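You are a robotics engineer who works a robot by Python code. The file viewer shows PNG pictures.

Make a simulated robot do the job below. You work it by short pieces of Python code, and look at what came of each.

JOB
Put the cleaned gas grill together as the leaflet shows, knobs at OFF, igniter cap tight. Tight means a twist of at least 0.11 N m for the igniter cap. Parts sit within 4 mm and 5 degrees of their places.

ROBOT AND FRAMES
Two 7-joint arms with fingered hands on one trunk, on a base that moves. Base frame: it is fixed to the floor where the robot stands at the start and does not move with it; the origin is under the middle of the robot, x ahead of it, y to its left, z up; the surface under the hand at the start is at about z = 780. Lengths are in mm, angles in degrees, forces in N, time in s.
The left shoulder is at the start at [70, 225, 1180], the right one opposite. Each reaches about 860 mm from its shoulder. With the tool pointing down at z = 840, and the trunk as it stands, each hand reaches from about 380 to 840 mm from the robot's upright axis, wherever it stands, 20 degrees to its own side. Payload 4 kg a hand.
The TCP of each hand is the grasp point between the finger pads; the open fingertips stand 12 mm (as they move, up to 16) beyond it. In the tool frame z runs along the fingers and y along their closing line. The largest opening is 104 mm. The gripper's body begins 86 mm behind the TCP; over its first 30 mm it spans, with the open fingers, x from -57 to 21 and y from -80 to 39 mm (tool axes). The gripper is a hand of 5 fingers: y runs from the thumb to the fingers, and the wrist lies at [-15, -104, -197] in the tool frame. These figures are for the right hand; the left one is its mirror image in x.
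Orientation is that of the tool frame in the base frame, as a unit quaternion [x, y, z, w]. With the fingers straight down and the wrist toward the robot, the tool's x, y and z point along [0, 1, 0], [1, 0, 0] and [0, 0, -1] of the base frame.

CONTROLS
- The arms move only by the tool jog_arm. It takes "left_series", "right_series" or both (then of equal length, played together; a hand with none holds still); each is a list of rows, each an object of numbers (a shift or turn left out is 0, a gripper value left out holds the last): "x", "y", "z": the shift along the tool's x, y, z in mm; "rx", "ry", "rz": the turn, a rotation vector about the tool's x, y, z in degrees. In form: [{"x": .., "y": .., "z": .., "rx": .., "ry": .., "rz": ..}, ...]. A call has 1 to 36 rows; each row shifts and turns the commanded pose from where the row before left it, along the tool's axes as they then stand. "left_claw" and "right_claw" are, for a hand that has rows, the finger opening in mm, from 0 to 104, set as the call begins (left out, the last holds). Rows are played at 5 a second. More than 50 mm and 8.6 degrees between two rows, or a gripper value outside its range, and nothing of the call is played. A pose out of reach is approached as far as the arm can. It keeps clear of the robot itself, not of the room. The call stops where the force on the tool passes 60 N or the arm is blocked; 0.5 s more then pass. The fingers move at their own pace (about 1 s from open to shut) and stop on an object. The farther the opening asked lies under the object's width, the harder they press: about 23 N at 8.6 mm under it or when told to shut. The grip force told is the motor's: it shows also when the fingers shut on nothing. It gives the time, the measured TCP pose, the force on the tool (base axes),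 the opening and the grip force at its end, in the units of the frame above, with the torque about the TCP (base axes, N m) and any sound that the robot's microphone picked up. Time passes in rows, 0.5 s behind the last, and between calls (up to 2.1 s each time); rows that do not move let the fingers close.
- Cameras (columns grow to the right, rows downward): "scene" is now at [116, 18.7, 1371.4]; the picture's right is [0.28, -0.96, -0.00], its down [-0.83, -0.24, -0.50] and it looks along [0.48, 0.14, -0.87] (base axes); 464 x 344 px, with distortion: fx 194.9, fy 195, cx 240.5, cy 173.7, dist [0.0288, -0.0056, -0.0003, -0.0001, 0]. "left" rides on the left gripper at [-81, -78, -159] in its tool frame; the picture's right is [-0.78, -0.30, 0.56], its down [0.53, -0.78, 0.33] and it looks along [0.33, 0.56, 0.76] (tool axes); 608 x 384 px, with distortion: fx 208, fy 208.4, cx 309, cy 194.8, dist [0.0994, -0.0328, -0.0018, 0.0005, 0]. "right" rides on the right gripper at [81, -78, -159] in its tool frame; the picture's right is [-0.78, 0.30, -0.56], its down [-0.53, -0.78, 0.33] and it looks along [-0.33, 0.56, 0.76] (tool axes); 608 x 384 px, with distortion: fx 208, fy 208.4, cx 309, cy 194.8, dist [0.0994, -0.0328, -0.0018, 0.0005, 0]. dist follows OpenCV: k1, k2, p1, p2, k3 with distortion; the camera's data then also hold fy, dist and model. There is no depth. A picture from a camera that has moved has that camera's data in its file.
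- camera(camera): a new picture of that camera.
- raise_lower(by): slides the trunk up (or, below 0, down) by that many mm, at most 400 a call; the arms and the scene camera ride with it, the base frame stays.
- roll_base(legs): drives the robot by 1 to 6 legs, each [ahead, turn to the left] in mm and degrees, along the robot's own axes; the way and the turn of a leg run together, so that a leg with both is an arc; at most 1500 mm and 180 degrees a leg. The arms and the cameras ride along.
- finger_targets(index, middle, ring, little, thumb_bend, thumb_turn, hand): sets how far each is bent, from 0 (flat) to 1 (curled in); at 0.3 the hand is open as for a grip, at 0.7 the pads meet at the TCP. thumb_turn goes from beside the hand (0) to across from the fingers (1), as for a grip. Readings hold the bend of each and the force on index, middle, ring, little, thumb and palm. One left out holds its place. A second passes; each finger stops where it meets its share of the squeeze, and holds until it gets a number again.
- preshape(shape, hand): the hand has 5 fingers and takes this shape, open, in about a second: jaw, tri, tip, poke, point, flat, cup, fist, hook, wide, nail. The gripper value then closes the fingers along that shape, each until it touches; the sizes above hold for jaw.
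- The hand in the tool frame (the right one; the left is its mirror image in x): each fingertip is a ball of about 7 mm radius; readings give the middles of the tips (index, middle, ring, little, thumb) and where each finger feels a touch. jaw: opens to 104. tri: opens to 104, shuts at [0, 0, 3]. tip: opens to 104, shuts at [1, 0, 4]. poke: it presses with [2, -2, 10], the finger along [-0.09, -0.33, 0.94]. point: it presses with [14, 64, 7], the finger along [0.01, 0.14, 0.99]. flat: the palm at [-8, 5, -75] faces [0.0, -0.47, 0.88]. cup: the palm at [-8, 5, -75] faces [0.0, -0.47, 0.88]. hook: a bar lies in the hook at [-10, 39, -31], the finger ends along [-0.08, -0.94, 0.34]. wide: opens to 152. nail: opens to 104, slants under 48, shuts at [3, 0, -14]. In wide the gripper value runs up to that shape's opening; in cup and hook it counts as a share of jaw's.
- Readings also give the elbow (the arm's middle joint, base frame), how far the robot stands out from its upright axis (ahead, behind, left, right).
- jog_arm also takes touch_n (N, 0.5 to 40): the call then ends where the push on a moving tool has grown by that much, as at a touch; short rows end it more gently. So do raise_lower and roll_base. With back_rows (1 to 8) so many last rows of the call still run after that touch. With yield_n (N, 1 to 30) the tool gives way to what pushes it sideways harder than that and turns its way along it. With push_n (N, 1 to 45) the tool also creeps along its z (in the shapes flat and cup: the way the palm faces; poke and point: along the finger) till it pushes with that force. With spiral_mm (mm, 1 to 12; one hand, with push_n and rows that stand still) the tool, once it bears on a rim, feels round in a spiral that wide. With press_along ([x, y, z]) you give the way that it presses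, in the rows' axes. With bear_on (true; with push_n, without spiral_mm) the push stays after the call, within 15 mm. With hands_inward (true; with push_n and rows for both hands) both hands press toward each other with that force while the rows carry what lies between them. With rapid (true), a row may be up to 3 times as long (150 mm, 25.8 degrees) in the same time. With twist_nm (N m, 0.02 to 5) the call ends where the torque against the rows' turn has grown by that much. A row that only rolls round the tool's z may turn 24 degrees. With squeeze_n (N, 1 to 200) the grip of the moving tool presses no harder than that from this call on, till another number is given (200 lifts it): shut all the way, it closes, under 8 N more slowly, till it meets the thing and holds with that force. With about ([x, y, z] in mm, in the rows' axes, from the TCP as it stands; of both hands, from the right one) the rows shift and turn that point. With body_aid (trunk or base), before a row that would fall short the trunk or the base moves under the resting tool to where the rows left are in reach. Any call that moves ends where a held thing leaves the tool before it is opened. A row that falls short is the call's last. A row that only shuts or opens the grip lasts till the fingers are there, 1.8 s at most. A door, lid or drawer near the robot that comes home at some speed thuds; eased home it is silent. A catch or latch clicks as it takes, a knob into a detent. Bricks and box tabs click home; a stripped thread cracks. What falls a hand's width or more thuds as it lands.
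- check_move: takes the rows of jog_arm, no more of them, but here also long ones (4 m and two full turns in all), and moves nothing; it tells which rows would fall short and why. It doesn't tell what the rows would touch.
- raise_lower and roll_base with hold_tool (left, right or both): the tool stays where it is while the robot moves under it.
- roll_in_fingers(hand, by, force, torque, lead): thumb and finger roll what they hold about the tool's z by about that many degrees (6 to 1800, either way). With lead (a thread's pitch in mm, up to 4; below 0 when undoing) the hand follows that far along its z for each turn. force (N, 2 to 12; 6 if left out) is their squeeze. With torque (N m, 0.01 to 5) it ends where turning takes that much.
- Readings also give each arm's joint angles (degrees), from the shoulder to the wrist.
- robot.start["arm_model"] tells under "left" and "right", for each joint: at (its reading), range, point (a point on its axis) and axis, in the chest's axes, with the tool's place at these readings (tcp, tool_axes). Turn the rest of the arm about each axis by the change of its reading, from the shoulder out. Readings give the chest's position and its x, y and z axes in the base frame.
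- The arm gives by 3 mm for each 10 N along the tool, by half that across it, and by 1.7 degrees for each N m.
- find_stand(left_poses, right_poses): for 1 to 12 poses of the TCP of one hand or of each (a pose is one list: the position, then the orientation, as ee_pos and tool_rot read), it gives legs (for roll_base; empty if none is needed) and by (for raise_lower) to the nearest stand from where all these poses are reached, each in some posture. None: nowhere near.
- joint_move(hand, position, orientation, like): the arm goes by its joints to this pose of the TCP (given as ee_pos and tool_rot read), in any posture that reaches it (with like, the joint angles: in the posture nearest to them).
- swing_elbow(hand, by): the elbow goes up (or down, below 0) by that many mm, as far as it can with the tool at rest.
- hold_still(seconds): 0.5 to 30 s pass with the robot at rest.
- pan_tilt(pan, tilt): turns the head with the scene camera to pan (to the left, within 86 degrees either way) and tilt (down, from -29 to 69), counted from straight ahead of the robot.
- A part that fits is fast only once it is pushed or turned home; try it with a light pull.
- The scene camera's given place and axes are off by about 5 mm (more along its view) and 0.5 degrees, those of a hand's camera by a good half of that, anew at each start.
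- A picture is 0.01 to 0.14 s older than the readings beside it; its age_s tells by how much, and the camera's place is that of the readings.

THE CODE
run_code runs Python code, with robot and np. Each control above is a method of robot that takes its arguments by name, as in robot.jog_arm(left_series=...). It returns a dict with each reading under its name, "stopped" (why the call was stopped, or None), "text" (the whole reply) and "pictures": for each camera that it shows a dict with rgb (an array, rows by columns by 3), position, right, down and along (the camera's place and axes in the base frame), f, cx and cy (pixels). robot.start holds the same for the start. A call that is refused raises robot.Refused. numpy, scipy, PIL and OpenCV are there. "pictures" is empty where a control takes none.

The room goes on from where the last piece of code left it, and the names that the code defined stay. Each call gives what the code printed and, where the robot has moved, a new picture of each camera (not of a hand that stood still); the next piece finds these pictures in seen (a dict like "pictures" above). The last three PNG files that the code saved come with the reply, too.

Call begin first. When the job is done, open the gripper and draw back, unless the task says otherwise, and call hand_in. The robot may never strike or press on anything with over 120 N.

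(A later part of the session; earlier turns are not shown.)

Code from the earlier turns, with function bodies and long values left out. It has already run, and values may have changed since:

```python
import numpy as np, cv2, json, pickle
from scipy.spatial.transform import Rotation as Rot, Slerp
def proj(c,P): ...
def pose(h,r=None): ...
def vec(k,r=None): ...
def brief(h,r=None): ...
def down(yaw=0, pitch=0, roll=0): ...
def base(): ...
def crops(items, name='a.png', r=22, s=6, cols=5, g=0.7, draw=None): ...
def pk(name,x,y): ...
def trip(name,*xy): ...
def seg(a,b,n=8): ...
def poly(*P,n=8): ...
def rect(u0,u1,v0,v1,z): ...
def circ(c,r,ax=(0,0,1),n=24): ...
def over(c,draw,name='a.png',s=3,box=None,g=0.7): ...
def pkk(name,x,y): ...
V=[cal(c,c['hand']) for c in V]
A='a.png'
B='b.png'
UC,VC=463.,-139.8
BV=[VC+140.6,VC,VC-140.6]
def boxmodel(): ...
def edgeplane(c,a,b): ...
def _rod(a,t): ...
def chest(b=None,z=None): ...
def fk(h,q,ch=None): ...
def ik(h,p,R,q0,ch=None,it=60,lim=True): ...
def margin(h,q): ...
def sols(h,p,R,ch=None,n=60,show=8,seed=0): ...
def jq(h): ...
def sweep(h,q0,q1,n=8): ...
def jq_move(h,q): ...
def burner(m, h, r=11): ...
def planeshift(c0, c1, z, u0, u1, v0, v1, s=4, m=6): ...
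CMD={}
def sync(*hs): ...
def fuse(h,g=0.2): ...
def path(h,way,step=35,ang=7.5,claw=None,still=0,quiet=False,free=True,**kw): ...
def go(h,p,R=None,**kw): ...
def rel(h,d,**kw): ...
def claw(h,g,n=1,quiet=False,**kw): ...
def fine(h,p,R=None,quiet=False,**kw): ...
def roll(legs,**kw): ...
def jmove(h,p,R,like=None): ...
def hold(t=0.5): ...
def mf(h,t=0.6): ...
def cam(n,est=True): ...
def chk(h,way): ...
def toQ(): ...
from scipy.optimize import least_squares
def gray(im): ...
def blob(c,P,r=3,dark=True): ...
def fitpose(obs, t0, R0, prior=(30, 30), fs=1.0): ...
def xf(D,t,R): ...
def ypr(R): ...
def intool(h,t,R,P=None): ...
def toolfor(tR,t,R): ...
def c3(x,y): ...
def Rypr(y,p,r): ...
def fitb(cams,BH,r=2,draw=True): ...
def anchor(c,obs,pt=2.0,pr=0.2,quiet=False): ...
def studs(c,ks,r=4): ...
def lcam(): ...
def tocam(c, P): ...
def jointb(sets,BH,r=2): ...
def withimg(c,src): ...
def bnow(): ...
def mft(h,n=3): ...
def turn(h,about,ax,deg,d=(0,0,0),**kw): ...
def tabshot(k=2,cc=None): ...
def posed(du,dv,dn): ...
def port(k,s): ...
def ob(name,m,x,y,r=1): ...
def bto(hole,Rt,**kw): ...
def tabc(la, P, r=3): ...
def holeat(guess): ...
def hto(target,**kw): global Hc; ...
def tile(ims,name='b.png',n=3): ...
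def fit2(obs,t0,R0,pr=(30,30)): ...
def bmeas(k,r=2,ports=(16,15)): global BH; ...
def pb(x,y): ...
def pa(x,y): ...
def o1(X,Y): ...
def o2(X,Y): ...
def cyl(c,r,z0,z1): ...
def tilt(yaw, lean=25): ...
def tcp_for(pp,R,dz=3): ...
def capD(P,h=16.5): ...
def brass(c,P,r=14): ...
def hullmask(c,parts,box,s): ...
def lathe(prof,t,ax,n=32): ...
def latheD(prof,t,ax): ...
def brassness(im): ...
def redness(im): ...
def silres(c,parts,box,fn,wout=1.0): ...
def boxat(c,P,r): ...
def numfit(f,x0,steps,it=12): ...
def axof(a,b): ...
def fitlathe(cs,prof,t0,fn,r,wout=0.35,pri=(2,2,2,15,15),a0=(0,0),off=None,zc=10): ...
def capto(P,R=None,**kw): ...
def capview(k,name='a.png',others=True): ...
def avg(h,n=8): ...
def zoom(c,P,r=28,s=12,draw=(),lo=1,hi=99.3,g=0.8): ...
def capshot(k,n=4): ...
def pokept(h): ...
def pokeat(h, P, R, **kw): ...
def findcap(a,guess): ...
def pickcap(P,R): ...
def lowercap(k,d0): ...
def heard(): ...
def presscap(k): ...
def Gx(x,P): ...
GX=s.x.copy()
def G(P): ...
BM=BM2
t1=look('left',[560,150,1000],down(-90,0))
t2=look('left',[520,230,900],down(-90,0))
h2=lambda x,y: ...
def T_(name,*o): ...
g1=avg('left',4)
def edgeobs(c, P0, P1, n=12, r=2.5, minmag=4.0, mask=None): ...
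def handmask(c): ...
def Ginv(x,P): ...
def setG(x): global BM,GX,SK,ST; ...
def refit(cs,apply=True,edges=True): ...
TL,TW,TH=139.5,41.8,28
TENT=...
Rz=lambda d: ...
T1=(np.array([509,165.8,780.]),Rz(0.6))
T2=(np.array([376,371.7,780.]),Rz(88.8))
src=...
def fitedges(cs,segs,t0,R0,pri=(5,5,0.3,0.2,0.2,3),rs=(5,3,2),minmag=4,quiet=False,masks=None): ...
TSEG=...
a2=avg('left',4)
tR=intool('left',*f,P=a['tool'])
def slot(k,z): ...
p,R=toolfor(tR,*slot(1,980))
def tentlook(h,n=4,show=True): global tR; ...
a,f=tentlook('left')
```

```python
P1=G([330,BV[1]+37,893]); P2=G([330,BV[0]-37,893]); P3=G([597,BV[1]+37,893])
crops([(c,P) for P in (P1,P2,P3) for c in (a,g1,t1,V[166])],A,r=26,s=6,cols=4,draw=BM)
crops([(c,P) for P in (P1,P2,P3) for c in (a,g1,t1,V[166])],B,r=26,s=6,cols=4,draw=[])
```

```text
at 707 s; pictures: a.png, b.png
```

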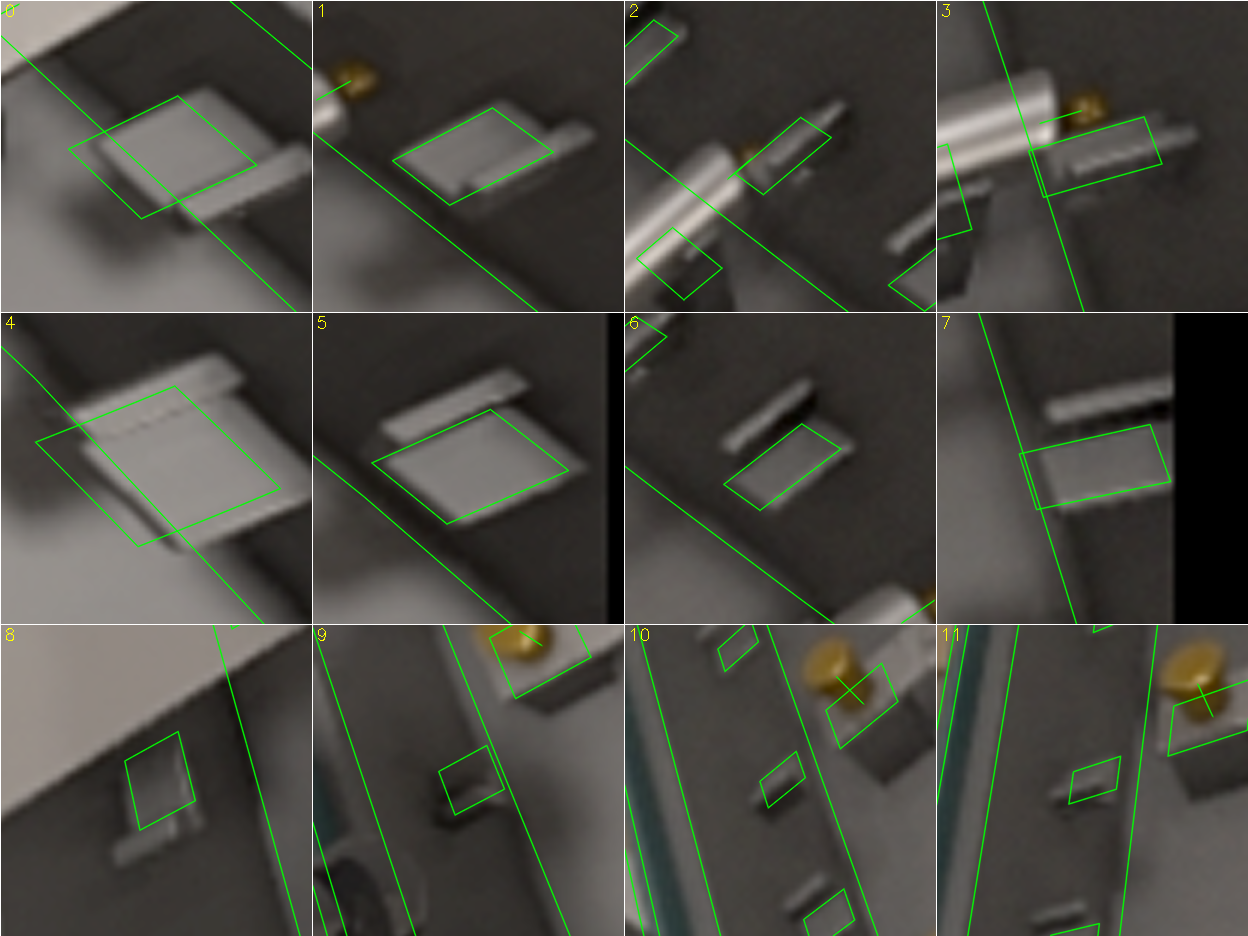

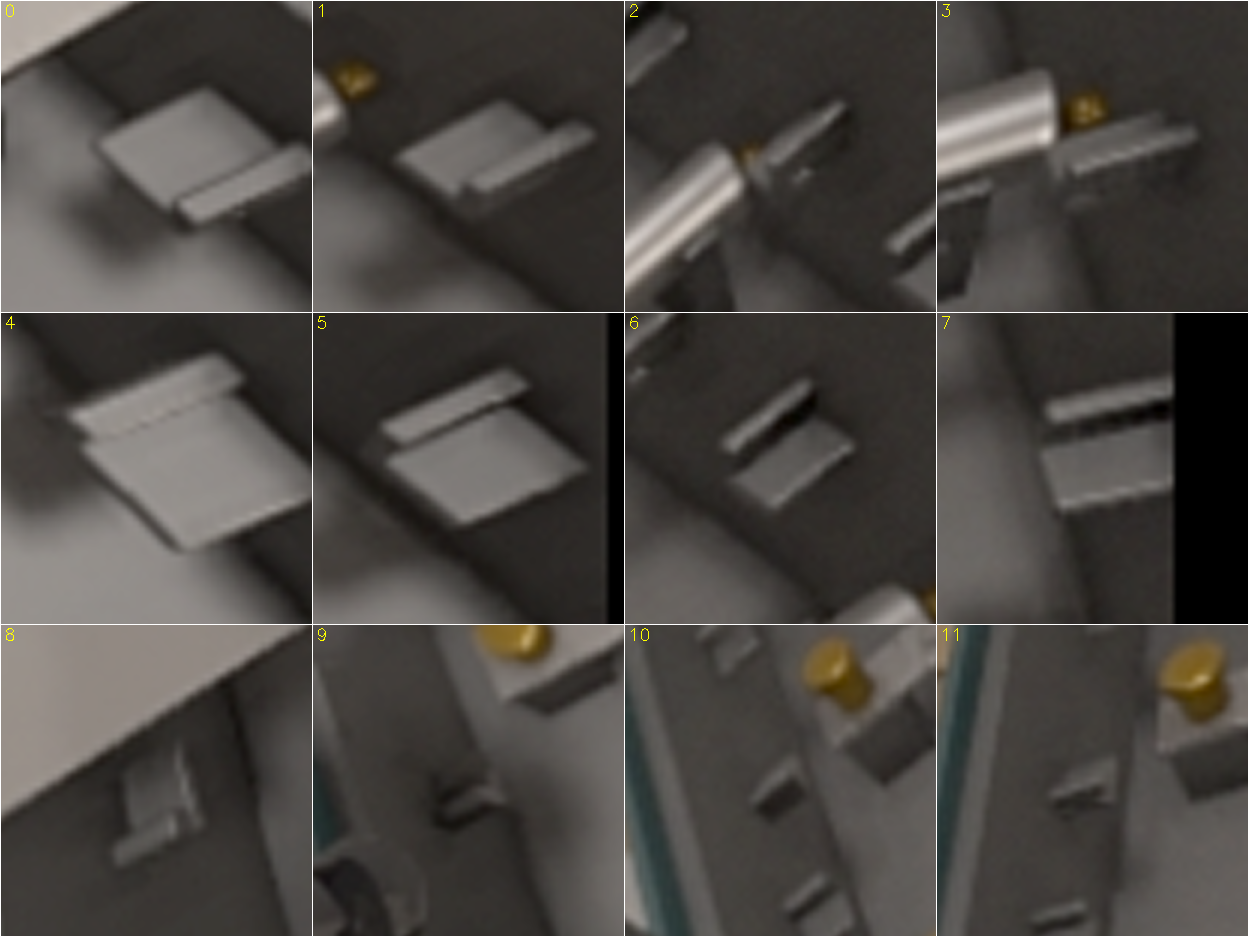

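```python
for xy in [((183,548),(463,523),(776,507),(1060,511)),((586,466),(856,446)),((83,450),(386,463),(733,482),(1042,455)),((100,148),(397,160)),((207,88),(502,100)),((218,354),(511,369),(808,379)),((122,866),(440,826),(757,803),(1052,802))]:
    P=trip(B,*xy); print('    orig frame',Ginv(GX,P).round(1))
print(BV[0]-30.5,BV[0]-44,BV[1]+30.5,BV[1]+47.5)
```

```text
[339.7 -30.7 892.1] [2.3, 1.6, 0.3, 0.3]
    orig frame [335.2 -28.5 892.1]
[323.1 -31.4 891. ] [0.0, 0.0]
    orig frame [318.5 -29.5 891. ]
[340.2 -43.8 893.2] [2.9, 1.7, 0.9, 0.7]
    orig frame [335.9 -41.5 893.2]
[ 338.1 -111.2  890.3] [2.1, 1.8]
    orig frame [ 335.2 -108.9  890.3]
[ 321.5 -111.1  892.4] [1.6, 1.3]
    orig frame [ 318.5 -109.2  892.4]
[322.4 -47.3 900.1] [2.3, 1.2, 0.5]
    orig frame [318.1 -45.4 900.1]
[608.5 -98.5 901.3] [0.6, 0.8, 0.8, 0.5]
    orig frame [605.2 -90.8 901.3]
-29.700000000000017 -43.20000000000002 -109.30000000000001 -92.30000000000001
at 707 s; pictures: none, as the robot has not moved
```

```python
BRK0=[]
for k in range(3):
    for s in (1,-1):
        for u0,u1 in ((319,335.5),(590.5,607)):
            BRK0+=[rect(u0,u1,BV[k]+s*30,BV[k]+s*43.5,892.5),rect(u0,u1,BV[k]+s*43.5,BV[k]+s*47,901.5)]
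BRK0+=[seg([319,VC-213,942],[319,VC+213,942],30),seg([607,VC-213,942],[607,VC+213,942],30)]
def BRK(): return [G(L) for L in BRK0]
def tentto(h,k,z,d=(0,0),dyaw=0,**kw):
    t,R=slot(k,z); p,Q=toolfor(tR,t+[d[0],d[1],0],Rz(dyaw)@R); return go(h,p,Q,**kw)
tentto('left',1,965,step=8,ang=1,quiet=True); hold(0.5); a,f=tentlook('left',show=False)
tentto('left',1,930,step=6,ang=1,touch_n=2,quiet=True); hold(0.5); a,f=tentlook('left',show=False)
r=tentto('left',1,906,step=6,ang=1,touch_n=2); hold(0.5); a,f=tentlook('left',show=False)
def tentshot(a,f,k,s=1,name=A):
    P=[G([327,BV[k]+s*43,898]),G([599,BV[k]+s*43,898])]; D=BRK()+xf(TENT[:2],*f)
    tile([zoom(a,q,(34,26),9,D) for q in P]+[zoom(a,q,(34,26),9) for q in P],name,2)
tentshot(a,f,1); print(slot(1,906)[0])
```

```text
fit [ 466.6 -144.4  964.7] ypr [-2.87 -0.29  0.29] n 43 med 0.21
fit [ 462.6 -146.7  930.7] ypr [-0.91 -0.06  0.52] n 43 med 0.13
L t 712.5 stop: None | p [ 466.6 -145.5  941.6] z [-0.01 -0.07 -1.  ] y [-0.09 -0.99  0.07] F [ 0.5  0.1 -2. ] T [0.   0.   0.01] gap 0.0 grip 15.1 ff [6.6, 6.7, 0.1, 0.0, 13.2, 0.0] elb [ 416.  264. 1063.]
   >> left_touch: [[-9.2, 2.1, 4.1], [9.8, 1.0, 4.3], -, -, [1.2, -1.7, 3.4]] | left joints allow a turn about the tool's z of: [150.0, -180.0]
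fit [ 467.2 -143.   904.4] ypr [-1.62 -0.46 -0.11] n 43 med 0.12
[ 465.3 -144.6  906. ]
at 713 s; pictures: scene, left, a.png
```

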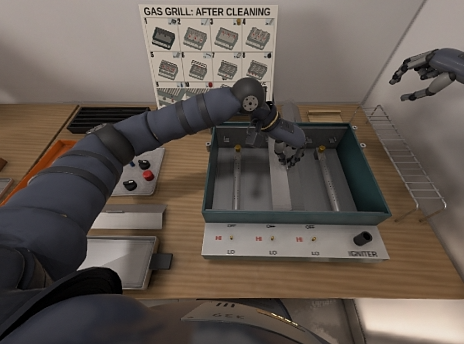

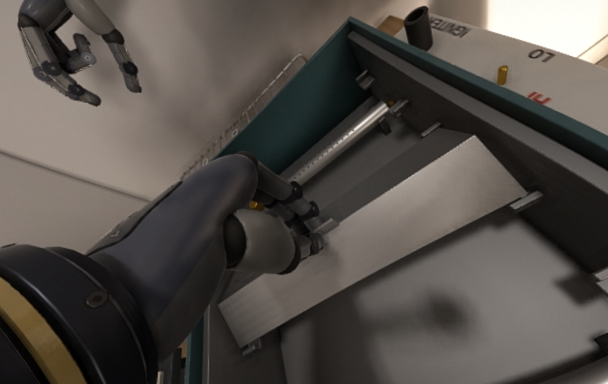

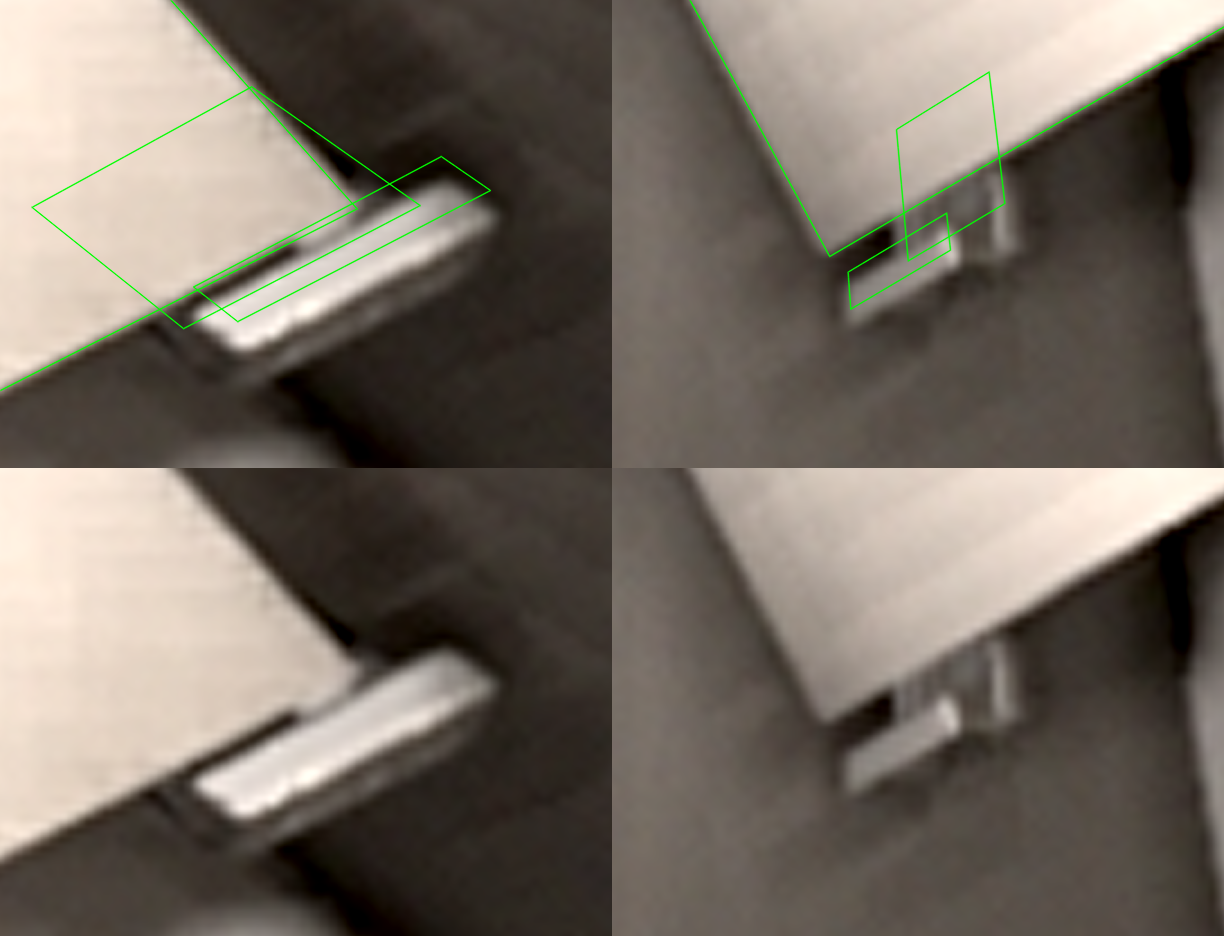

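```python
turn('left',f[0],[0,0,1],0.3,[-1.5,0.6,-3],quiet=True,free=False); mft('left',1)
for i in range(6):
    rel('left',[0,0,-2.2],quiet=True,free=False); h_=heard(); F,T=mft('left',1)
    if h_: print(h_)
    if F[2]>-0.5: break
a,f=tentlook('left',show=False); tentshot(a,f,1)
```

```text
F [ 0.48  0.23 -3.23] T [ 0.04 -0.03 -0.03] p [ 464.5 -144.1  940.6] cmd [ 466.5 -144.9  938.9]
  F [-0.38  0.57  2.65] T [ 0.01 -0.   -0.03] p [ 464.5 -144.1  940. ] cmd [ 466.5 -144.9  936.7]
fit [ 466.1 -144.8  901.7] ypr [-2.61 -0.6  -0.03] n 42 med 0.1
at 715 s; pictures: scene, a.png
```

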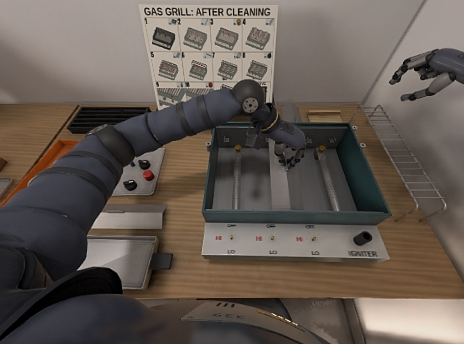

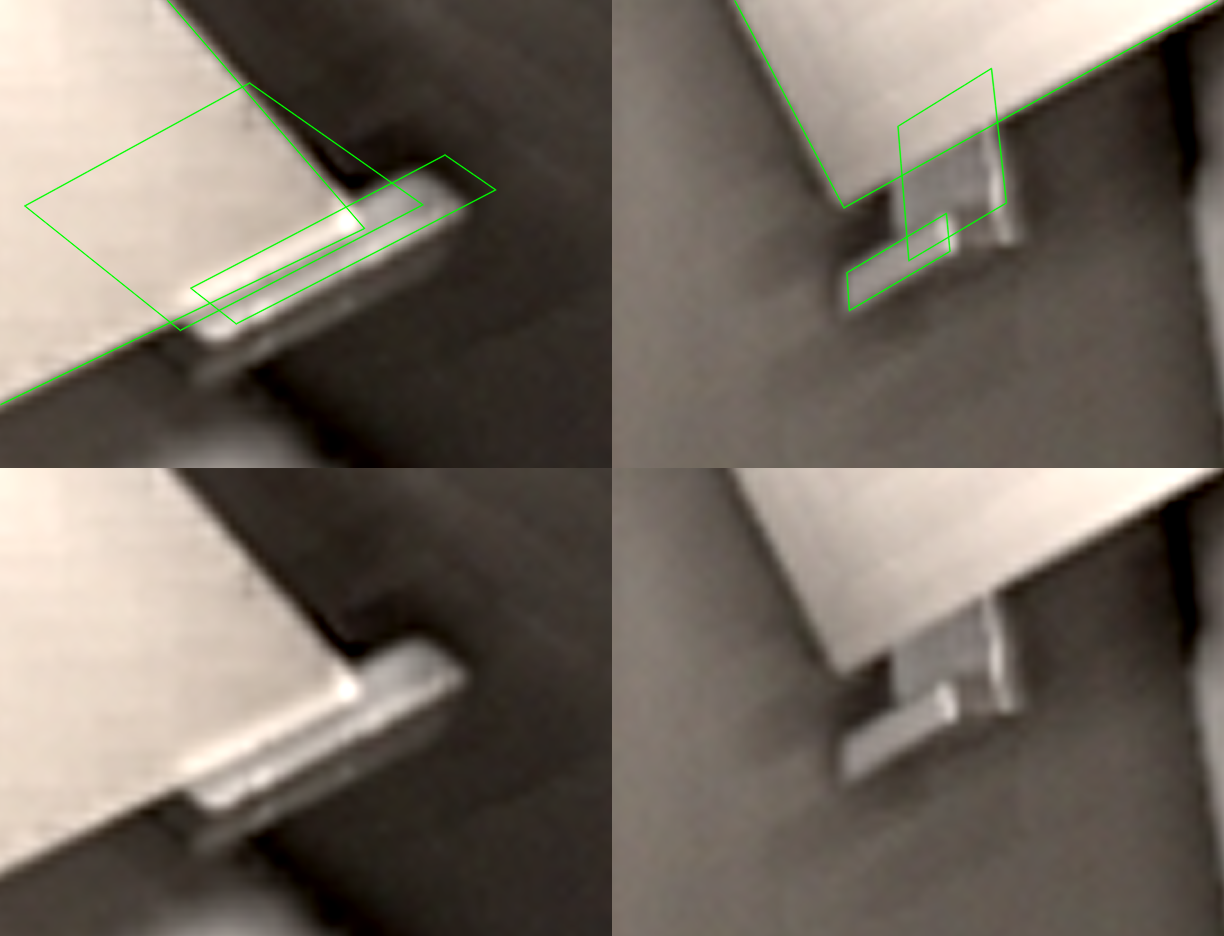

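```python
rel('left',[0,0,3.5],quiet=True,free=False); hold(0.5); a,f=tentlook('left',2,show=False)
for it in range(3):
    tt,RR=slot(1,f[0][2]); e=tt+[0,1.0,0]-f[0]; dy=GX[2]-ypr(f[1])[0]; print('err',e.round(1),round(dy,2))
    if abs(dy)<0.45 and abs(e[1])<1: break
    turn('left',f[0],[0,0,1],0.8*dy,[0.5*e[0],0.8*e[1],0],quiet=True,free=False); hold(0.5); a,f=tentlook('left',2,show=False)
tentshot(a,f,1,name=B)
r=rel('left',[0,0,-6],step=3,touch_n=2,free=False); mft('left',1)
a,f=tentlook('left',show=False); tentshot(a,f,1)
```

```text
fit [ 465.5 -144.3  901.2] ypr [-2.49 -0.46 -0.14] n 42 med 0.11
err [-0.2  0.7  0. ] 1.34
fit [ 465.7 -143.3  901.7] ypr [-1.33 -0.54 -0.2 ] n 42 med 0.1
err [-0.4 -0.3  0. ] 0.18
L t 717.8 stop: None | p [ 466.8 -144.6  934.8] z [-0.01 -0.06 -1.  ] y [-0.07 -1.    0.07] F [ 0.5  0.2 -2.9] T [-0.01 -0.02  0.  ] gap 0.0 grip 15.2 ff [6.5, 7.2, 0.1, 0.1, 13.6, 0.0] elb [ 412.  269. 1057.]
   >> left_touch: [[-8.4, 1.5, 3.5], [9.0, 0.8, 4.6], -, -, [0.7, -1.6, 2.5]] | left joints allow a turn about the tool's z of: [160.0, -180.0]
  F [-0.48  0.1  -2.89] T [ 0.01  0.01 -0.03] p [ 466.7 -144.4  934.8] cmd [ 466.4 -144.3  934.2]
fit [ 466.1 -143.5  895.9] ypr [-1.1  -0.79 -0.32] n 41 med 0.13
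at 718 s; pictures: scene, left, b.png, a.png
```

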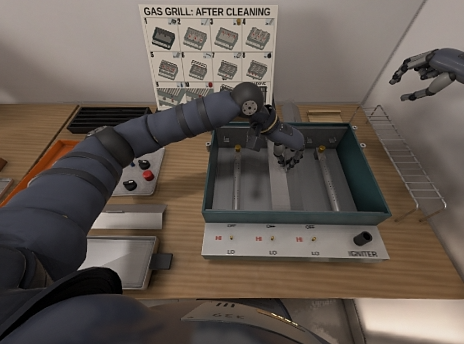

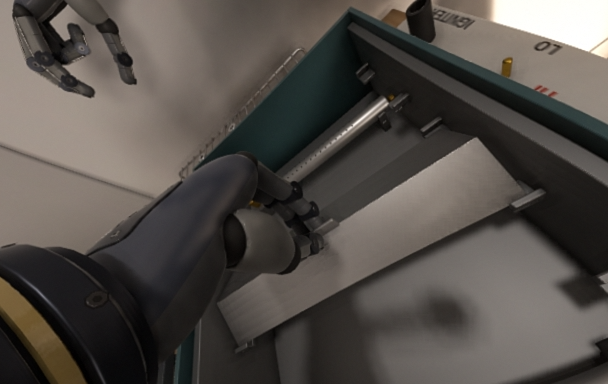

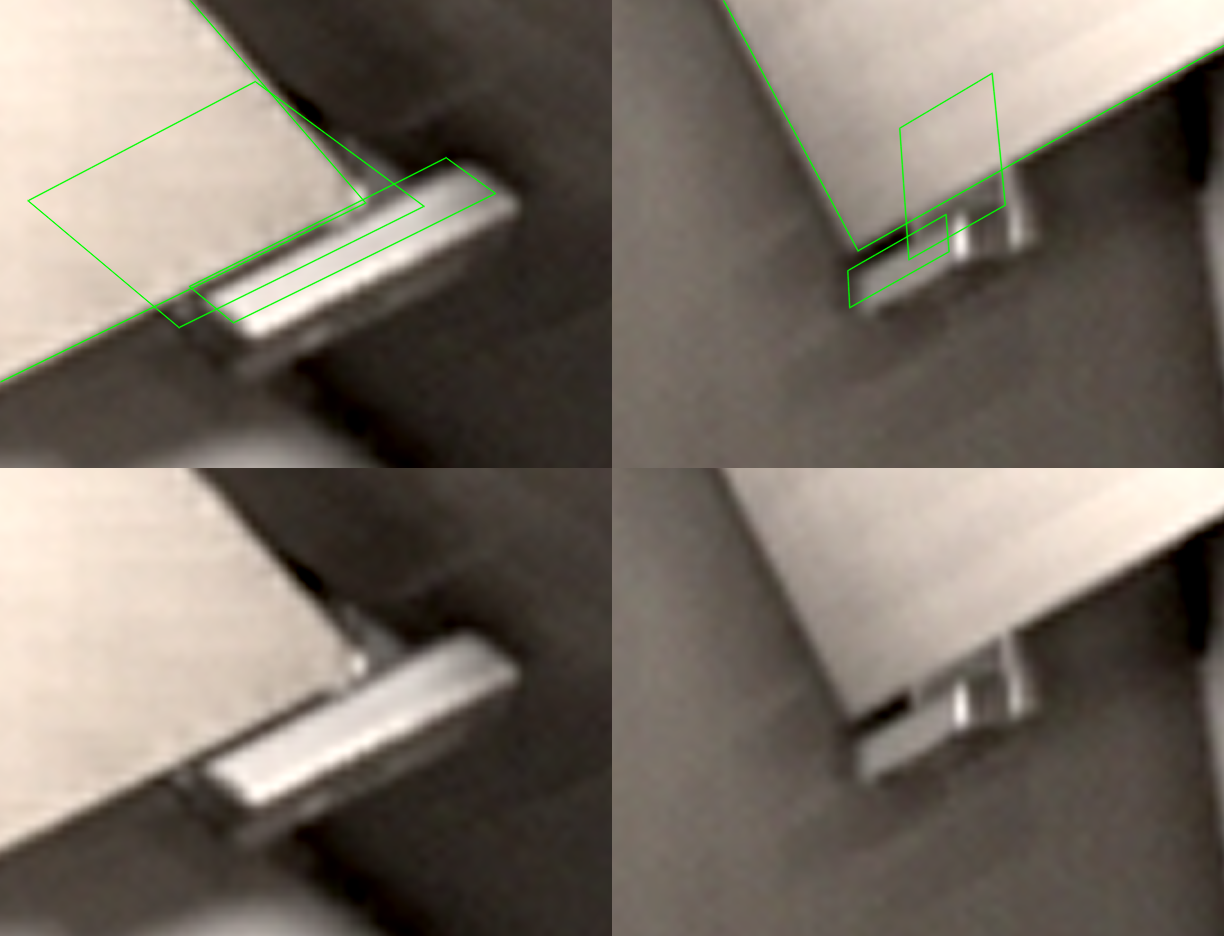

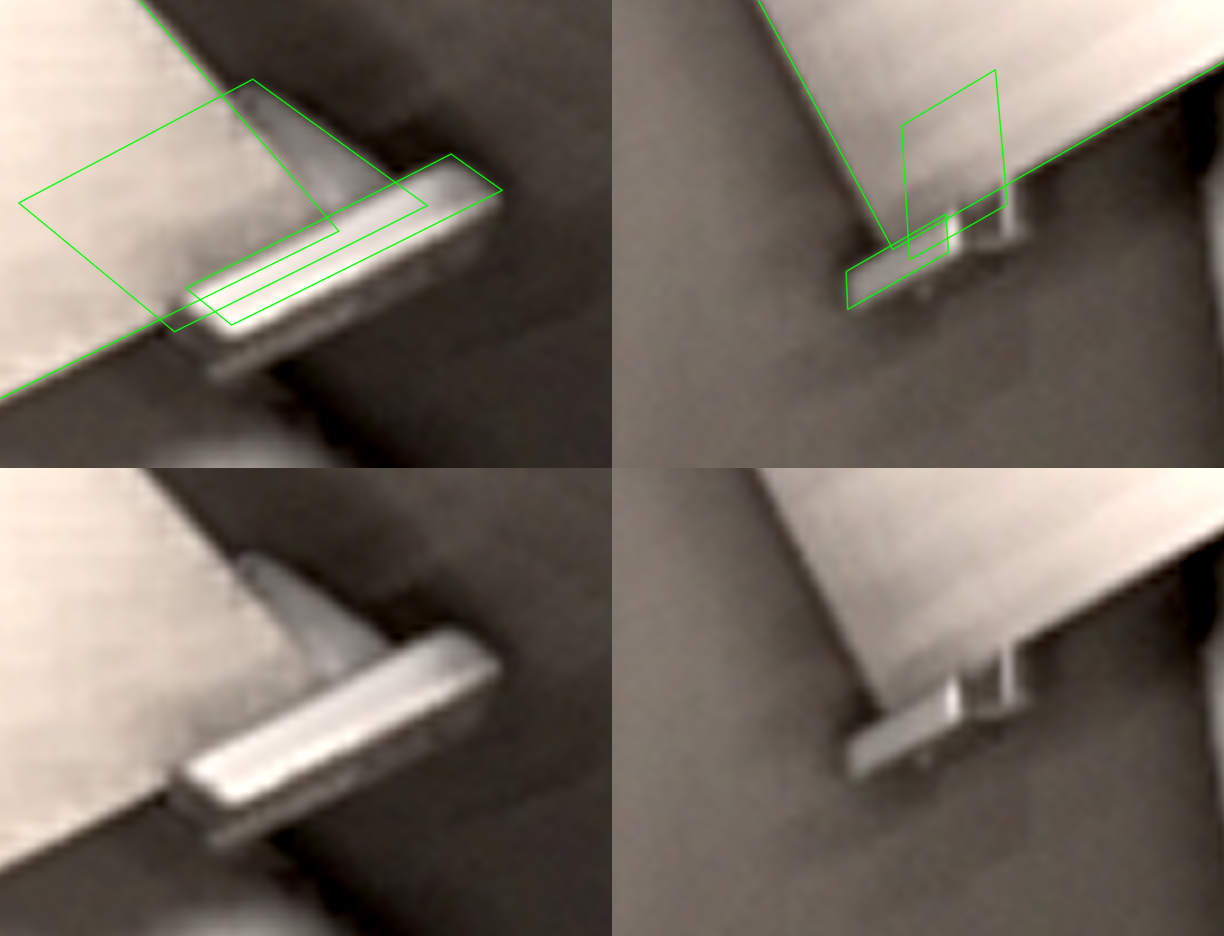

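```python
def tentdrop(h,k,s=1):
    for i in range(6):
        rel(h,[0,0,-1.6],quiet=True,free=False); h_=heard(); F,T=mft(h,1)
        if h_: print(h_)
        if F[2]>0.5: break
    a,f=tentlook(h,2,show=False)
    claw(h,24,4,quiet=True); print(heard()); rel(h,[0,0,30],step=10,quiet=True); hold(0.5); a=avg(h,4)
    f=fitedges([a],TSEG,*slot(k,892.5),pri=(3,3,1.5,1,1,2)); print('slot',slot(k,892.5)[0],GX[2]); tentshot(a,f,k,s); return a,f
rel('left',[-0.7,0,0],quiet=True,free=False)
a,f=tentdrop('left',1)
```

```text
F [-0.16 -0.16 -2.73] T [-0.01  0.   -0.04] p [ 465.4 -144.4  932.1] cmd [ 465.7 -144.3  932.6]
  F [ 0.94 -0.08 -2.11] T [ 0.02 -0.   -0.01] p [ 466.  -144.9  932.1] cmd [ 465.7 -144.3  931. ]
  F [-0.11  0.64  1.5 ] T [0.02 0.01 0.  ] p [ 466.  -145.   931.8] cmd [ 465.7 -144.3  929.4]
fit [ 463.8 -143.1  893. ] ypr [-0.95 -0.6  -0.4 ] n 41 med 0.11
[]
fit [ 464.7 -143.7  894.4] ypr [-1.07 -0.45 -0.04] n 42 med 0.12
slot [ 465.3 -144.6  892.5] -1.15
at 726 s; pictures: scene, left, a.png
```

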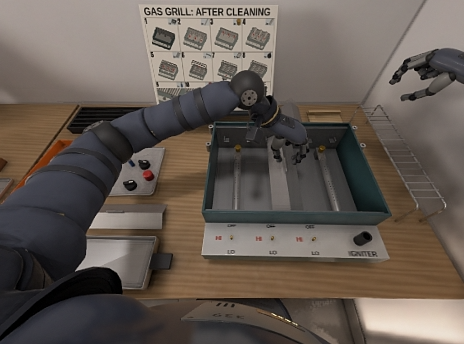

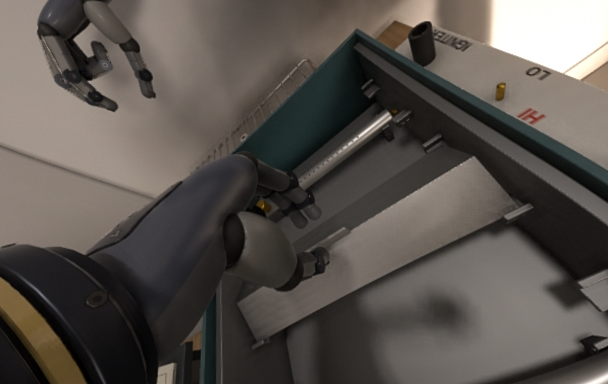

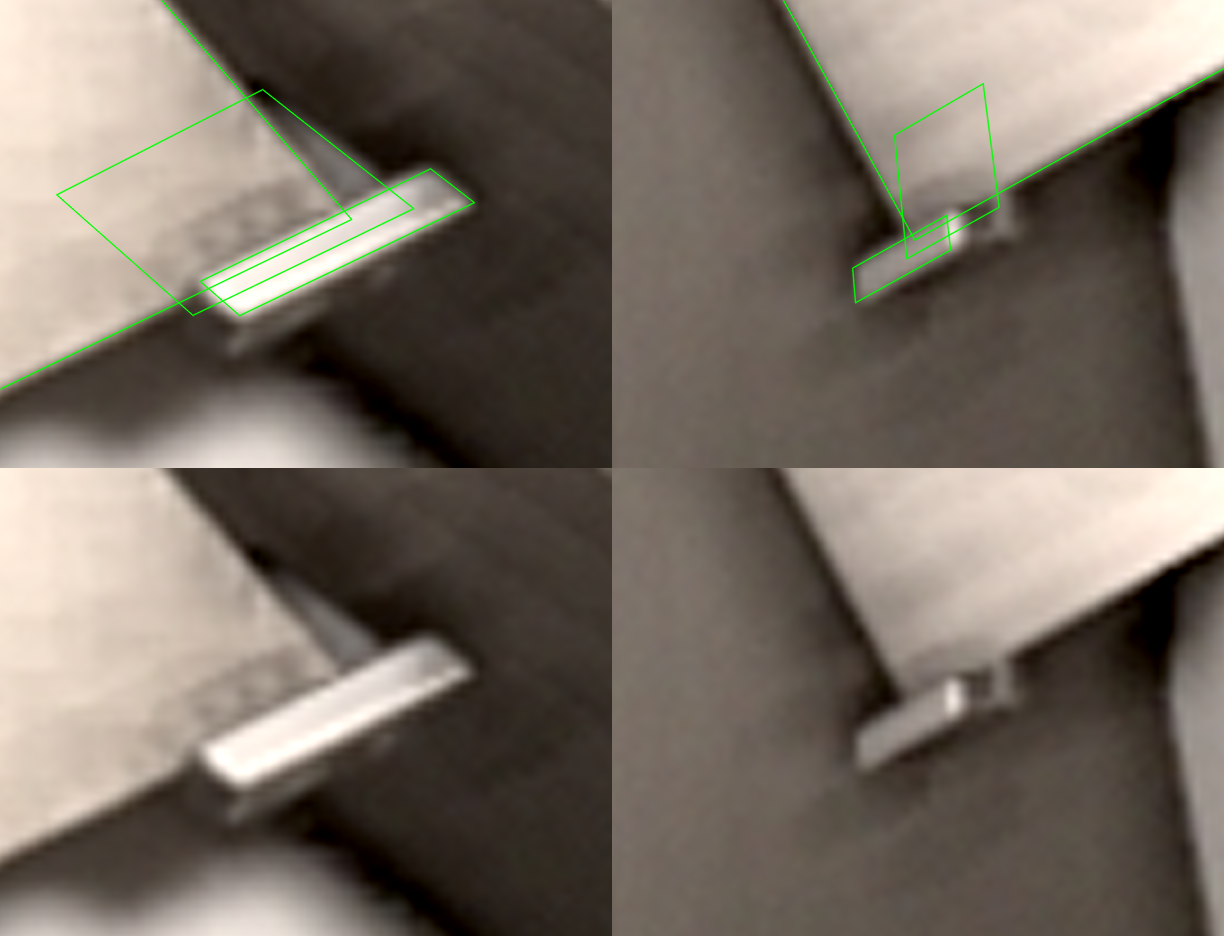

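```python
rel('left',[0,0,70],quiet=True)
way=[([450,200,1030],down(-50)),([376,371,930],down(-1.2)),([375,371.7,845],None)]
chk('left',way); path('left',way); hold(0.5); a=avg('left',4); f=fitedges([a],TSEG,*T2); print(a['tool'][0],CMD['left'][0],jq('left'))
over(a,xf(TENT,*f),A,2)
```

```text
every row is in reach
L t 731.5 stop: None | p [373.6 368.9 844.8] z [ 0.  0. -1.] y [ 1.   -0.02  0.  ] F [0.6 0.5 1.2] T [-0.02  0.01 -0.03] gap 23.5 grip 0.0 ff [0.0, 0.0, 0.1, 0.1, 0.0, 0.1] elb [  54.  525. 1217.]
   >> left joints allow a turn about the tool's z of: [30.0, -110.0]
fit [375.4 372.1 780.1] ypr [89.07 -0.21  0.01] n 40 med 0.14
[374.3  370.24 844.86] [374.72 371.14 844.96] [  70.2  116.8 -111.1  136.2   24.9  -32.9   66.4]
at 732 s; pictures: scene, left, a.png
```

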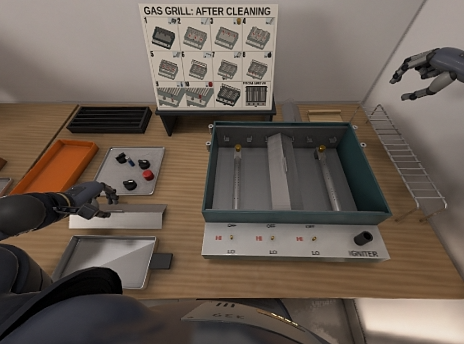

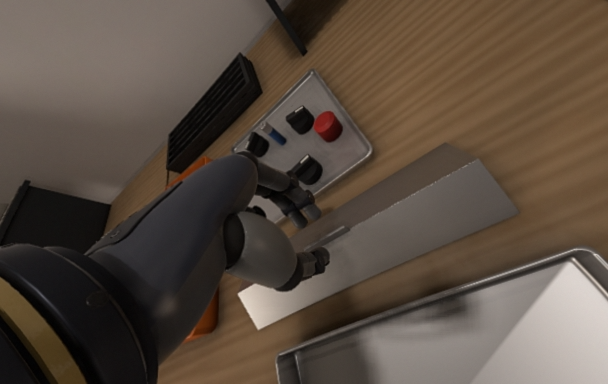

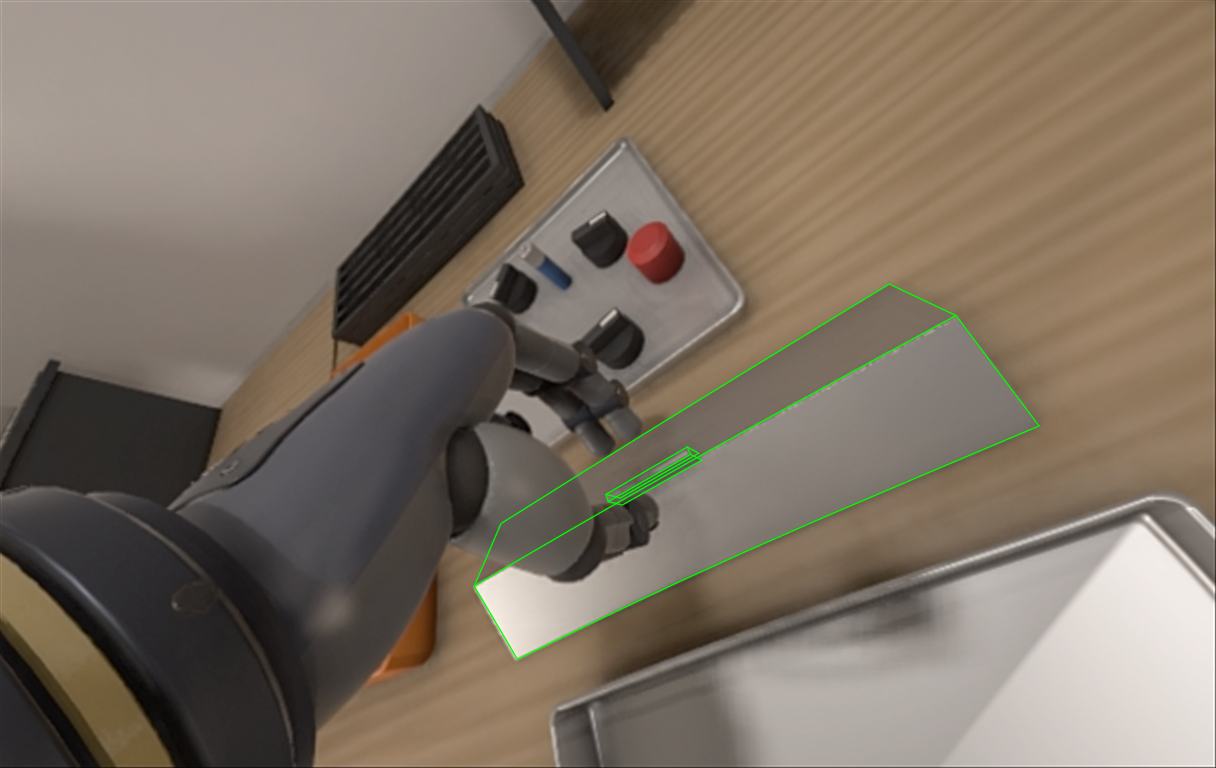

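```python
def tentpick(h,f,a,R,sq=15):
    d=f[0]-a['tool'][0]+R[:,1]*1.0; p=CMD[h][0]+d*[1,1,0]
    r=go(h,[p[0],p[1],817],R,step=6,touch_n=2.5,free=False)
    if r['stopped'] and pose(h)[0][2]>820: return None
    claw(h,0,7,squeeze_n=sq)
    rel(h,[0,0,25],step=6,quiet=True); mft(h,1); a=avg(h,4); p,Q=a['tool']
    f2=fitedges([a],TSEG,p+[0,0,-37],f[1],pri=(3,3,3,3,3,3),rs=(8,6,4,2.5,2)); over(a,xf(TENT,*f2),B,2)
    return intool(h,*f2,P=a['tool'])
tR=tentpick('left',f,a,down(-1)); print(tR)
if tR is not None and abs(vec('left_mean force')[2]+2.7)<1:
    rel('left',[20,0,170],step=20,quiet=True)
    path('left',[([450,200,1020],down(-45)),toolfor(tR,*slot(0,980))],step=20,ang=4,quiet=True); hold(0.5)
    a,f=tentlook('left'); print(slot(0,980)[0]); brief('left')
```

```text
L t 733.5 stop: None | p [375.4 373.6 817.4] z [ 0.  0. -1.] y [ 1.   -0.02  0.  ] F [-0.3 -0.9 -0.9] T [-0.   -0.02  0.  ] gap 23.5 grip 0.0 ff [0.0, 0.0, 0.0, 0.0, 0.0, 0.0] elb [  72.  532. 1204.]
   >> left joints allow a turn about the tool's z of: [30.0, -110.0]
L t 735.8 stop: None | p [375.3 373.6 817.2] z [ 0.  0. -1.] y [ 1.   -0.02  0.  ] F [ 0.4 -0.1 -0.3] T [ 0.02 -0.03  0.  ] gap 0.1 grip 15.3 ff [6.0, 7.8, 0.0, 0.0, 14.3, 0.1] elb [  72.  532. 1204.]
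   >> left_mean force: [-0.02, -0.14, 0.18] | left_touch: [[-9.2, 1.2, 2.9], [8.8, 1.0, 4.1], -, -, [-0.2, -2.3, 3.2]] | right_mean force: [-0.08, -0.1, 0.1] | left joints allow a turn about the tool's z of: [30.0, -110.0]
  F [-0.08 -0.18 -2.54] T [-0.01 -0.03  0.  ] p [376.2 372.7 841.3] cmd [376.7 372.9 841.9]
fit [374.1 369.9 805.9] ypr [90.32 -0.12  1.85] n 42 med 0.1
(array([-3.03, -2.3 , 35.75]), array([[ 1.  , -0.02, -0.  ],
       [-0.02, -1.  ,  0.03],
       [-0.  , -0.03, -1.  ]]))
fit [469.7  -1.2 980.1] ypr [2.85 1.19 2.99] n 41 med 0.3
[468.12  -4.03 980.  ]
L t 745.6 stop: None | p [ 473.6   -3.6 1014.9] z [-0.01 -0.03 -1.  ] y [-0.04 -1.    0.03] F [-1.4  0.2 -2.8] T [-0.01  0.   -0.03] gap 0.1 grip 14.9 ff [5.4, 8.7, 0.0, 0.0, 13.9, 0.0] elb [ 381.  369. 1090.]
   >> left_mean force: [-0.03, 0.28, -2.95] | left_touch: [[-9.5, 3.5, 3.0], [7.0, 1.3, 3.9], -, -, [0.1, -1.9, 3.0]] | right_mean force: [0.0, 0.05, 0.17]
at 746 s; pictures: scene, left, b.png, a.png
```

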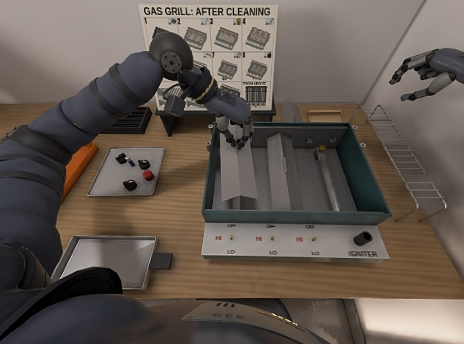

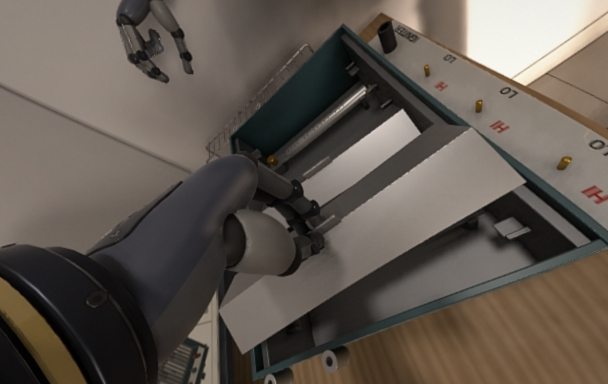

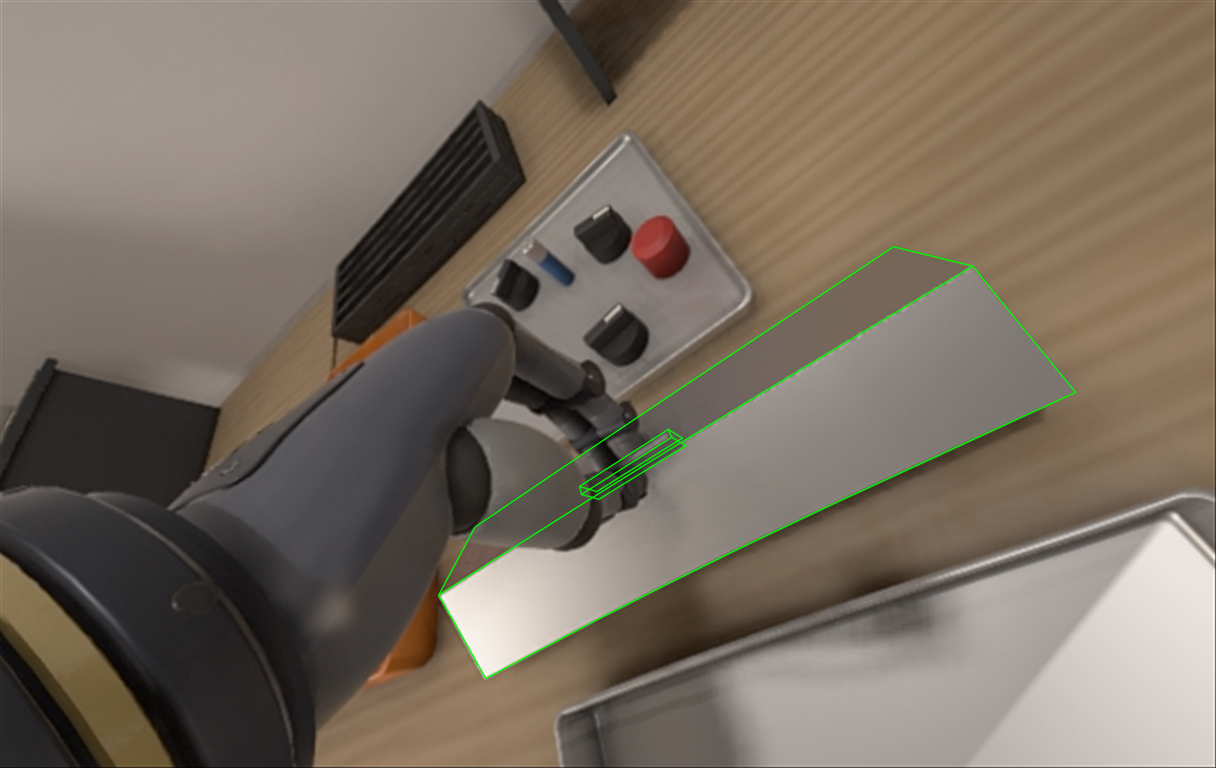

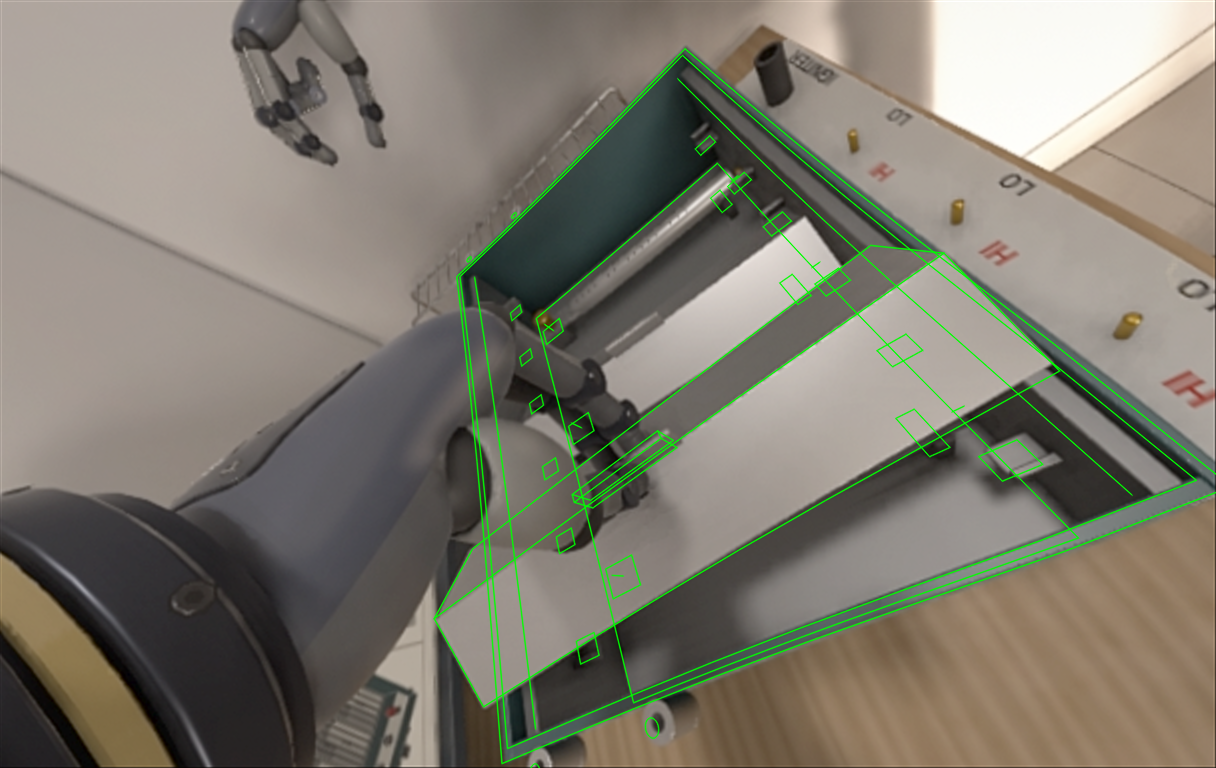

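```python
def tentlook(h,n=4,show=True):
    global tR
    a=avg(h,n); p,R=a['tool']; f=fitedges([a],TSEG,p+R@tR[0],R@tR[1],pri=(2,2,2,2,2,2),rs=(8,6,4,2.5,2)); tR=intool(h,*f,P=a['tool'])
    if show: over(a,xf(TENT,*f)+BRK(),A,2)
    return a,f
def tentservo(h,k,zs=(965,930,905),s=1):
    a,f=tentlook(h,2,show=False)
    for z in zs:
        r=tentto(h,k,z,step=7,ang=1.5,touch_n=2,quiet=True); hold(0.5); a,f=tentlook(h,3,show=False)
        if r['stopped']: break
    tentshot(a,f,k,s); print(slot(k,f[0][2])[0],GX[2]); return a,f
a,f=tentservo('left',0)
```

```text
fit [467.4  -2.8 977.6] ypr [ 4.17 -0.86  2.34] n 43 med 0.16
fit [471.3  -2.9 967.6] ypr [-0.85  0.06 -1.23] n 44 med 0.17
fit [465.5  -4.1 927.5] ypr [-2.07 -0.71  1.17] n 44 med 0.11
fit [470.3  -5.8 905.5] ypr [-1.72  0.54 -2.94] n 43 med 0.13
[468.12  -4.03 905.47] -1.15
at 752 s; pictures: scene, left, a.png
```

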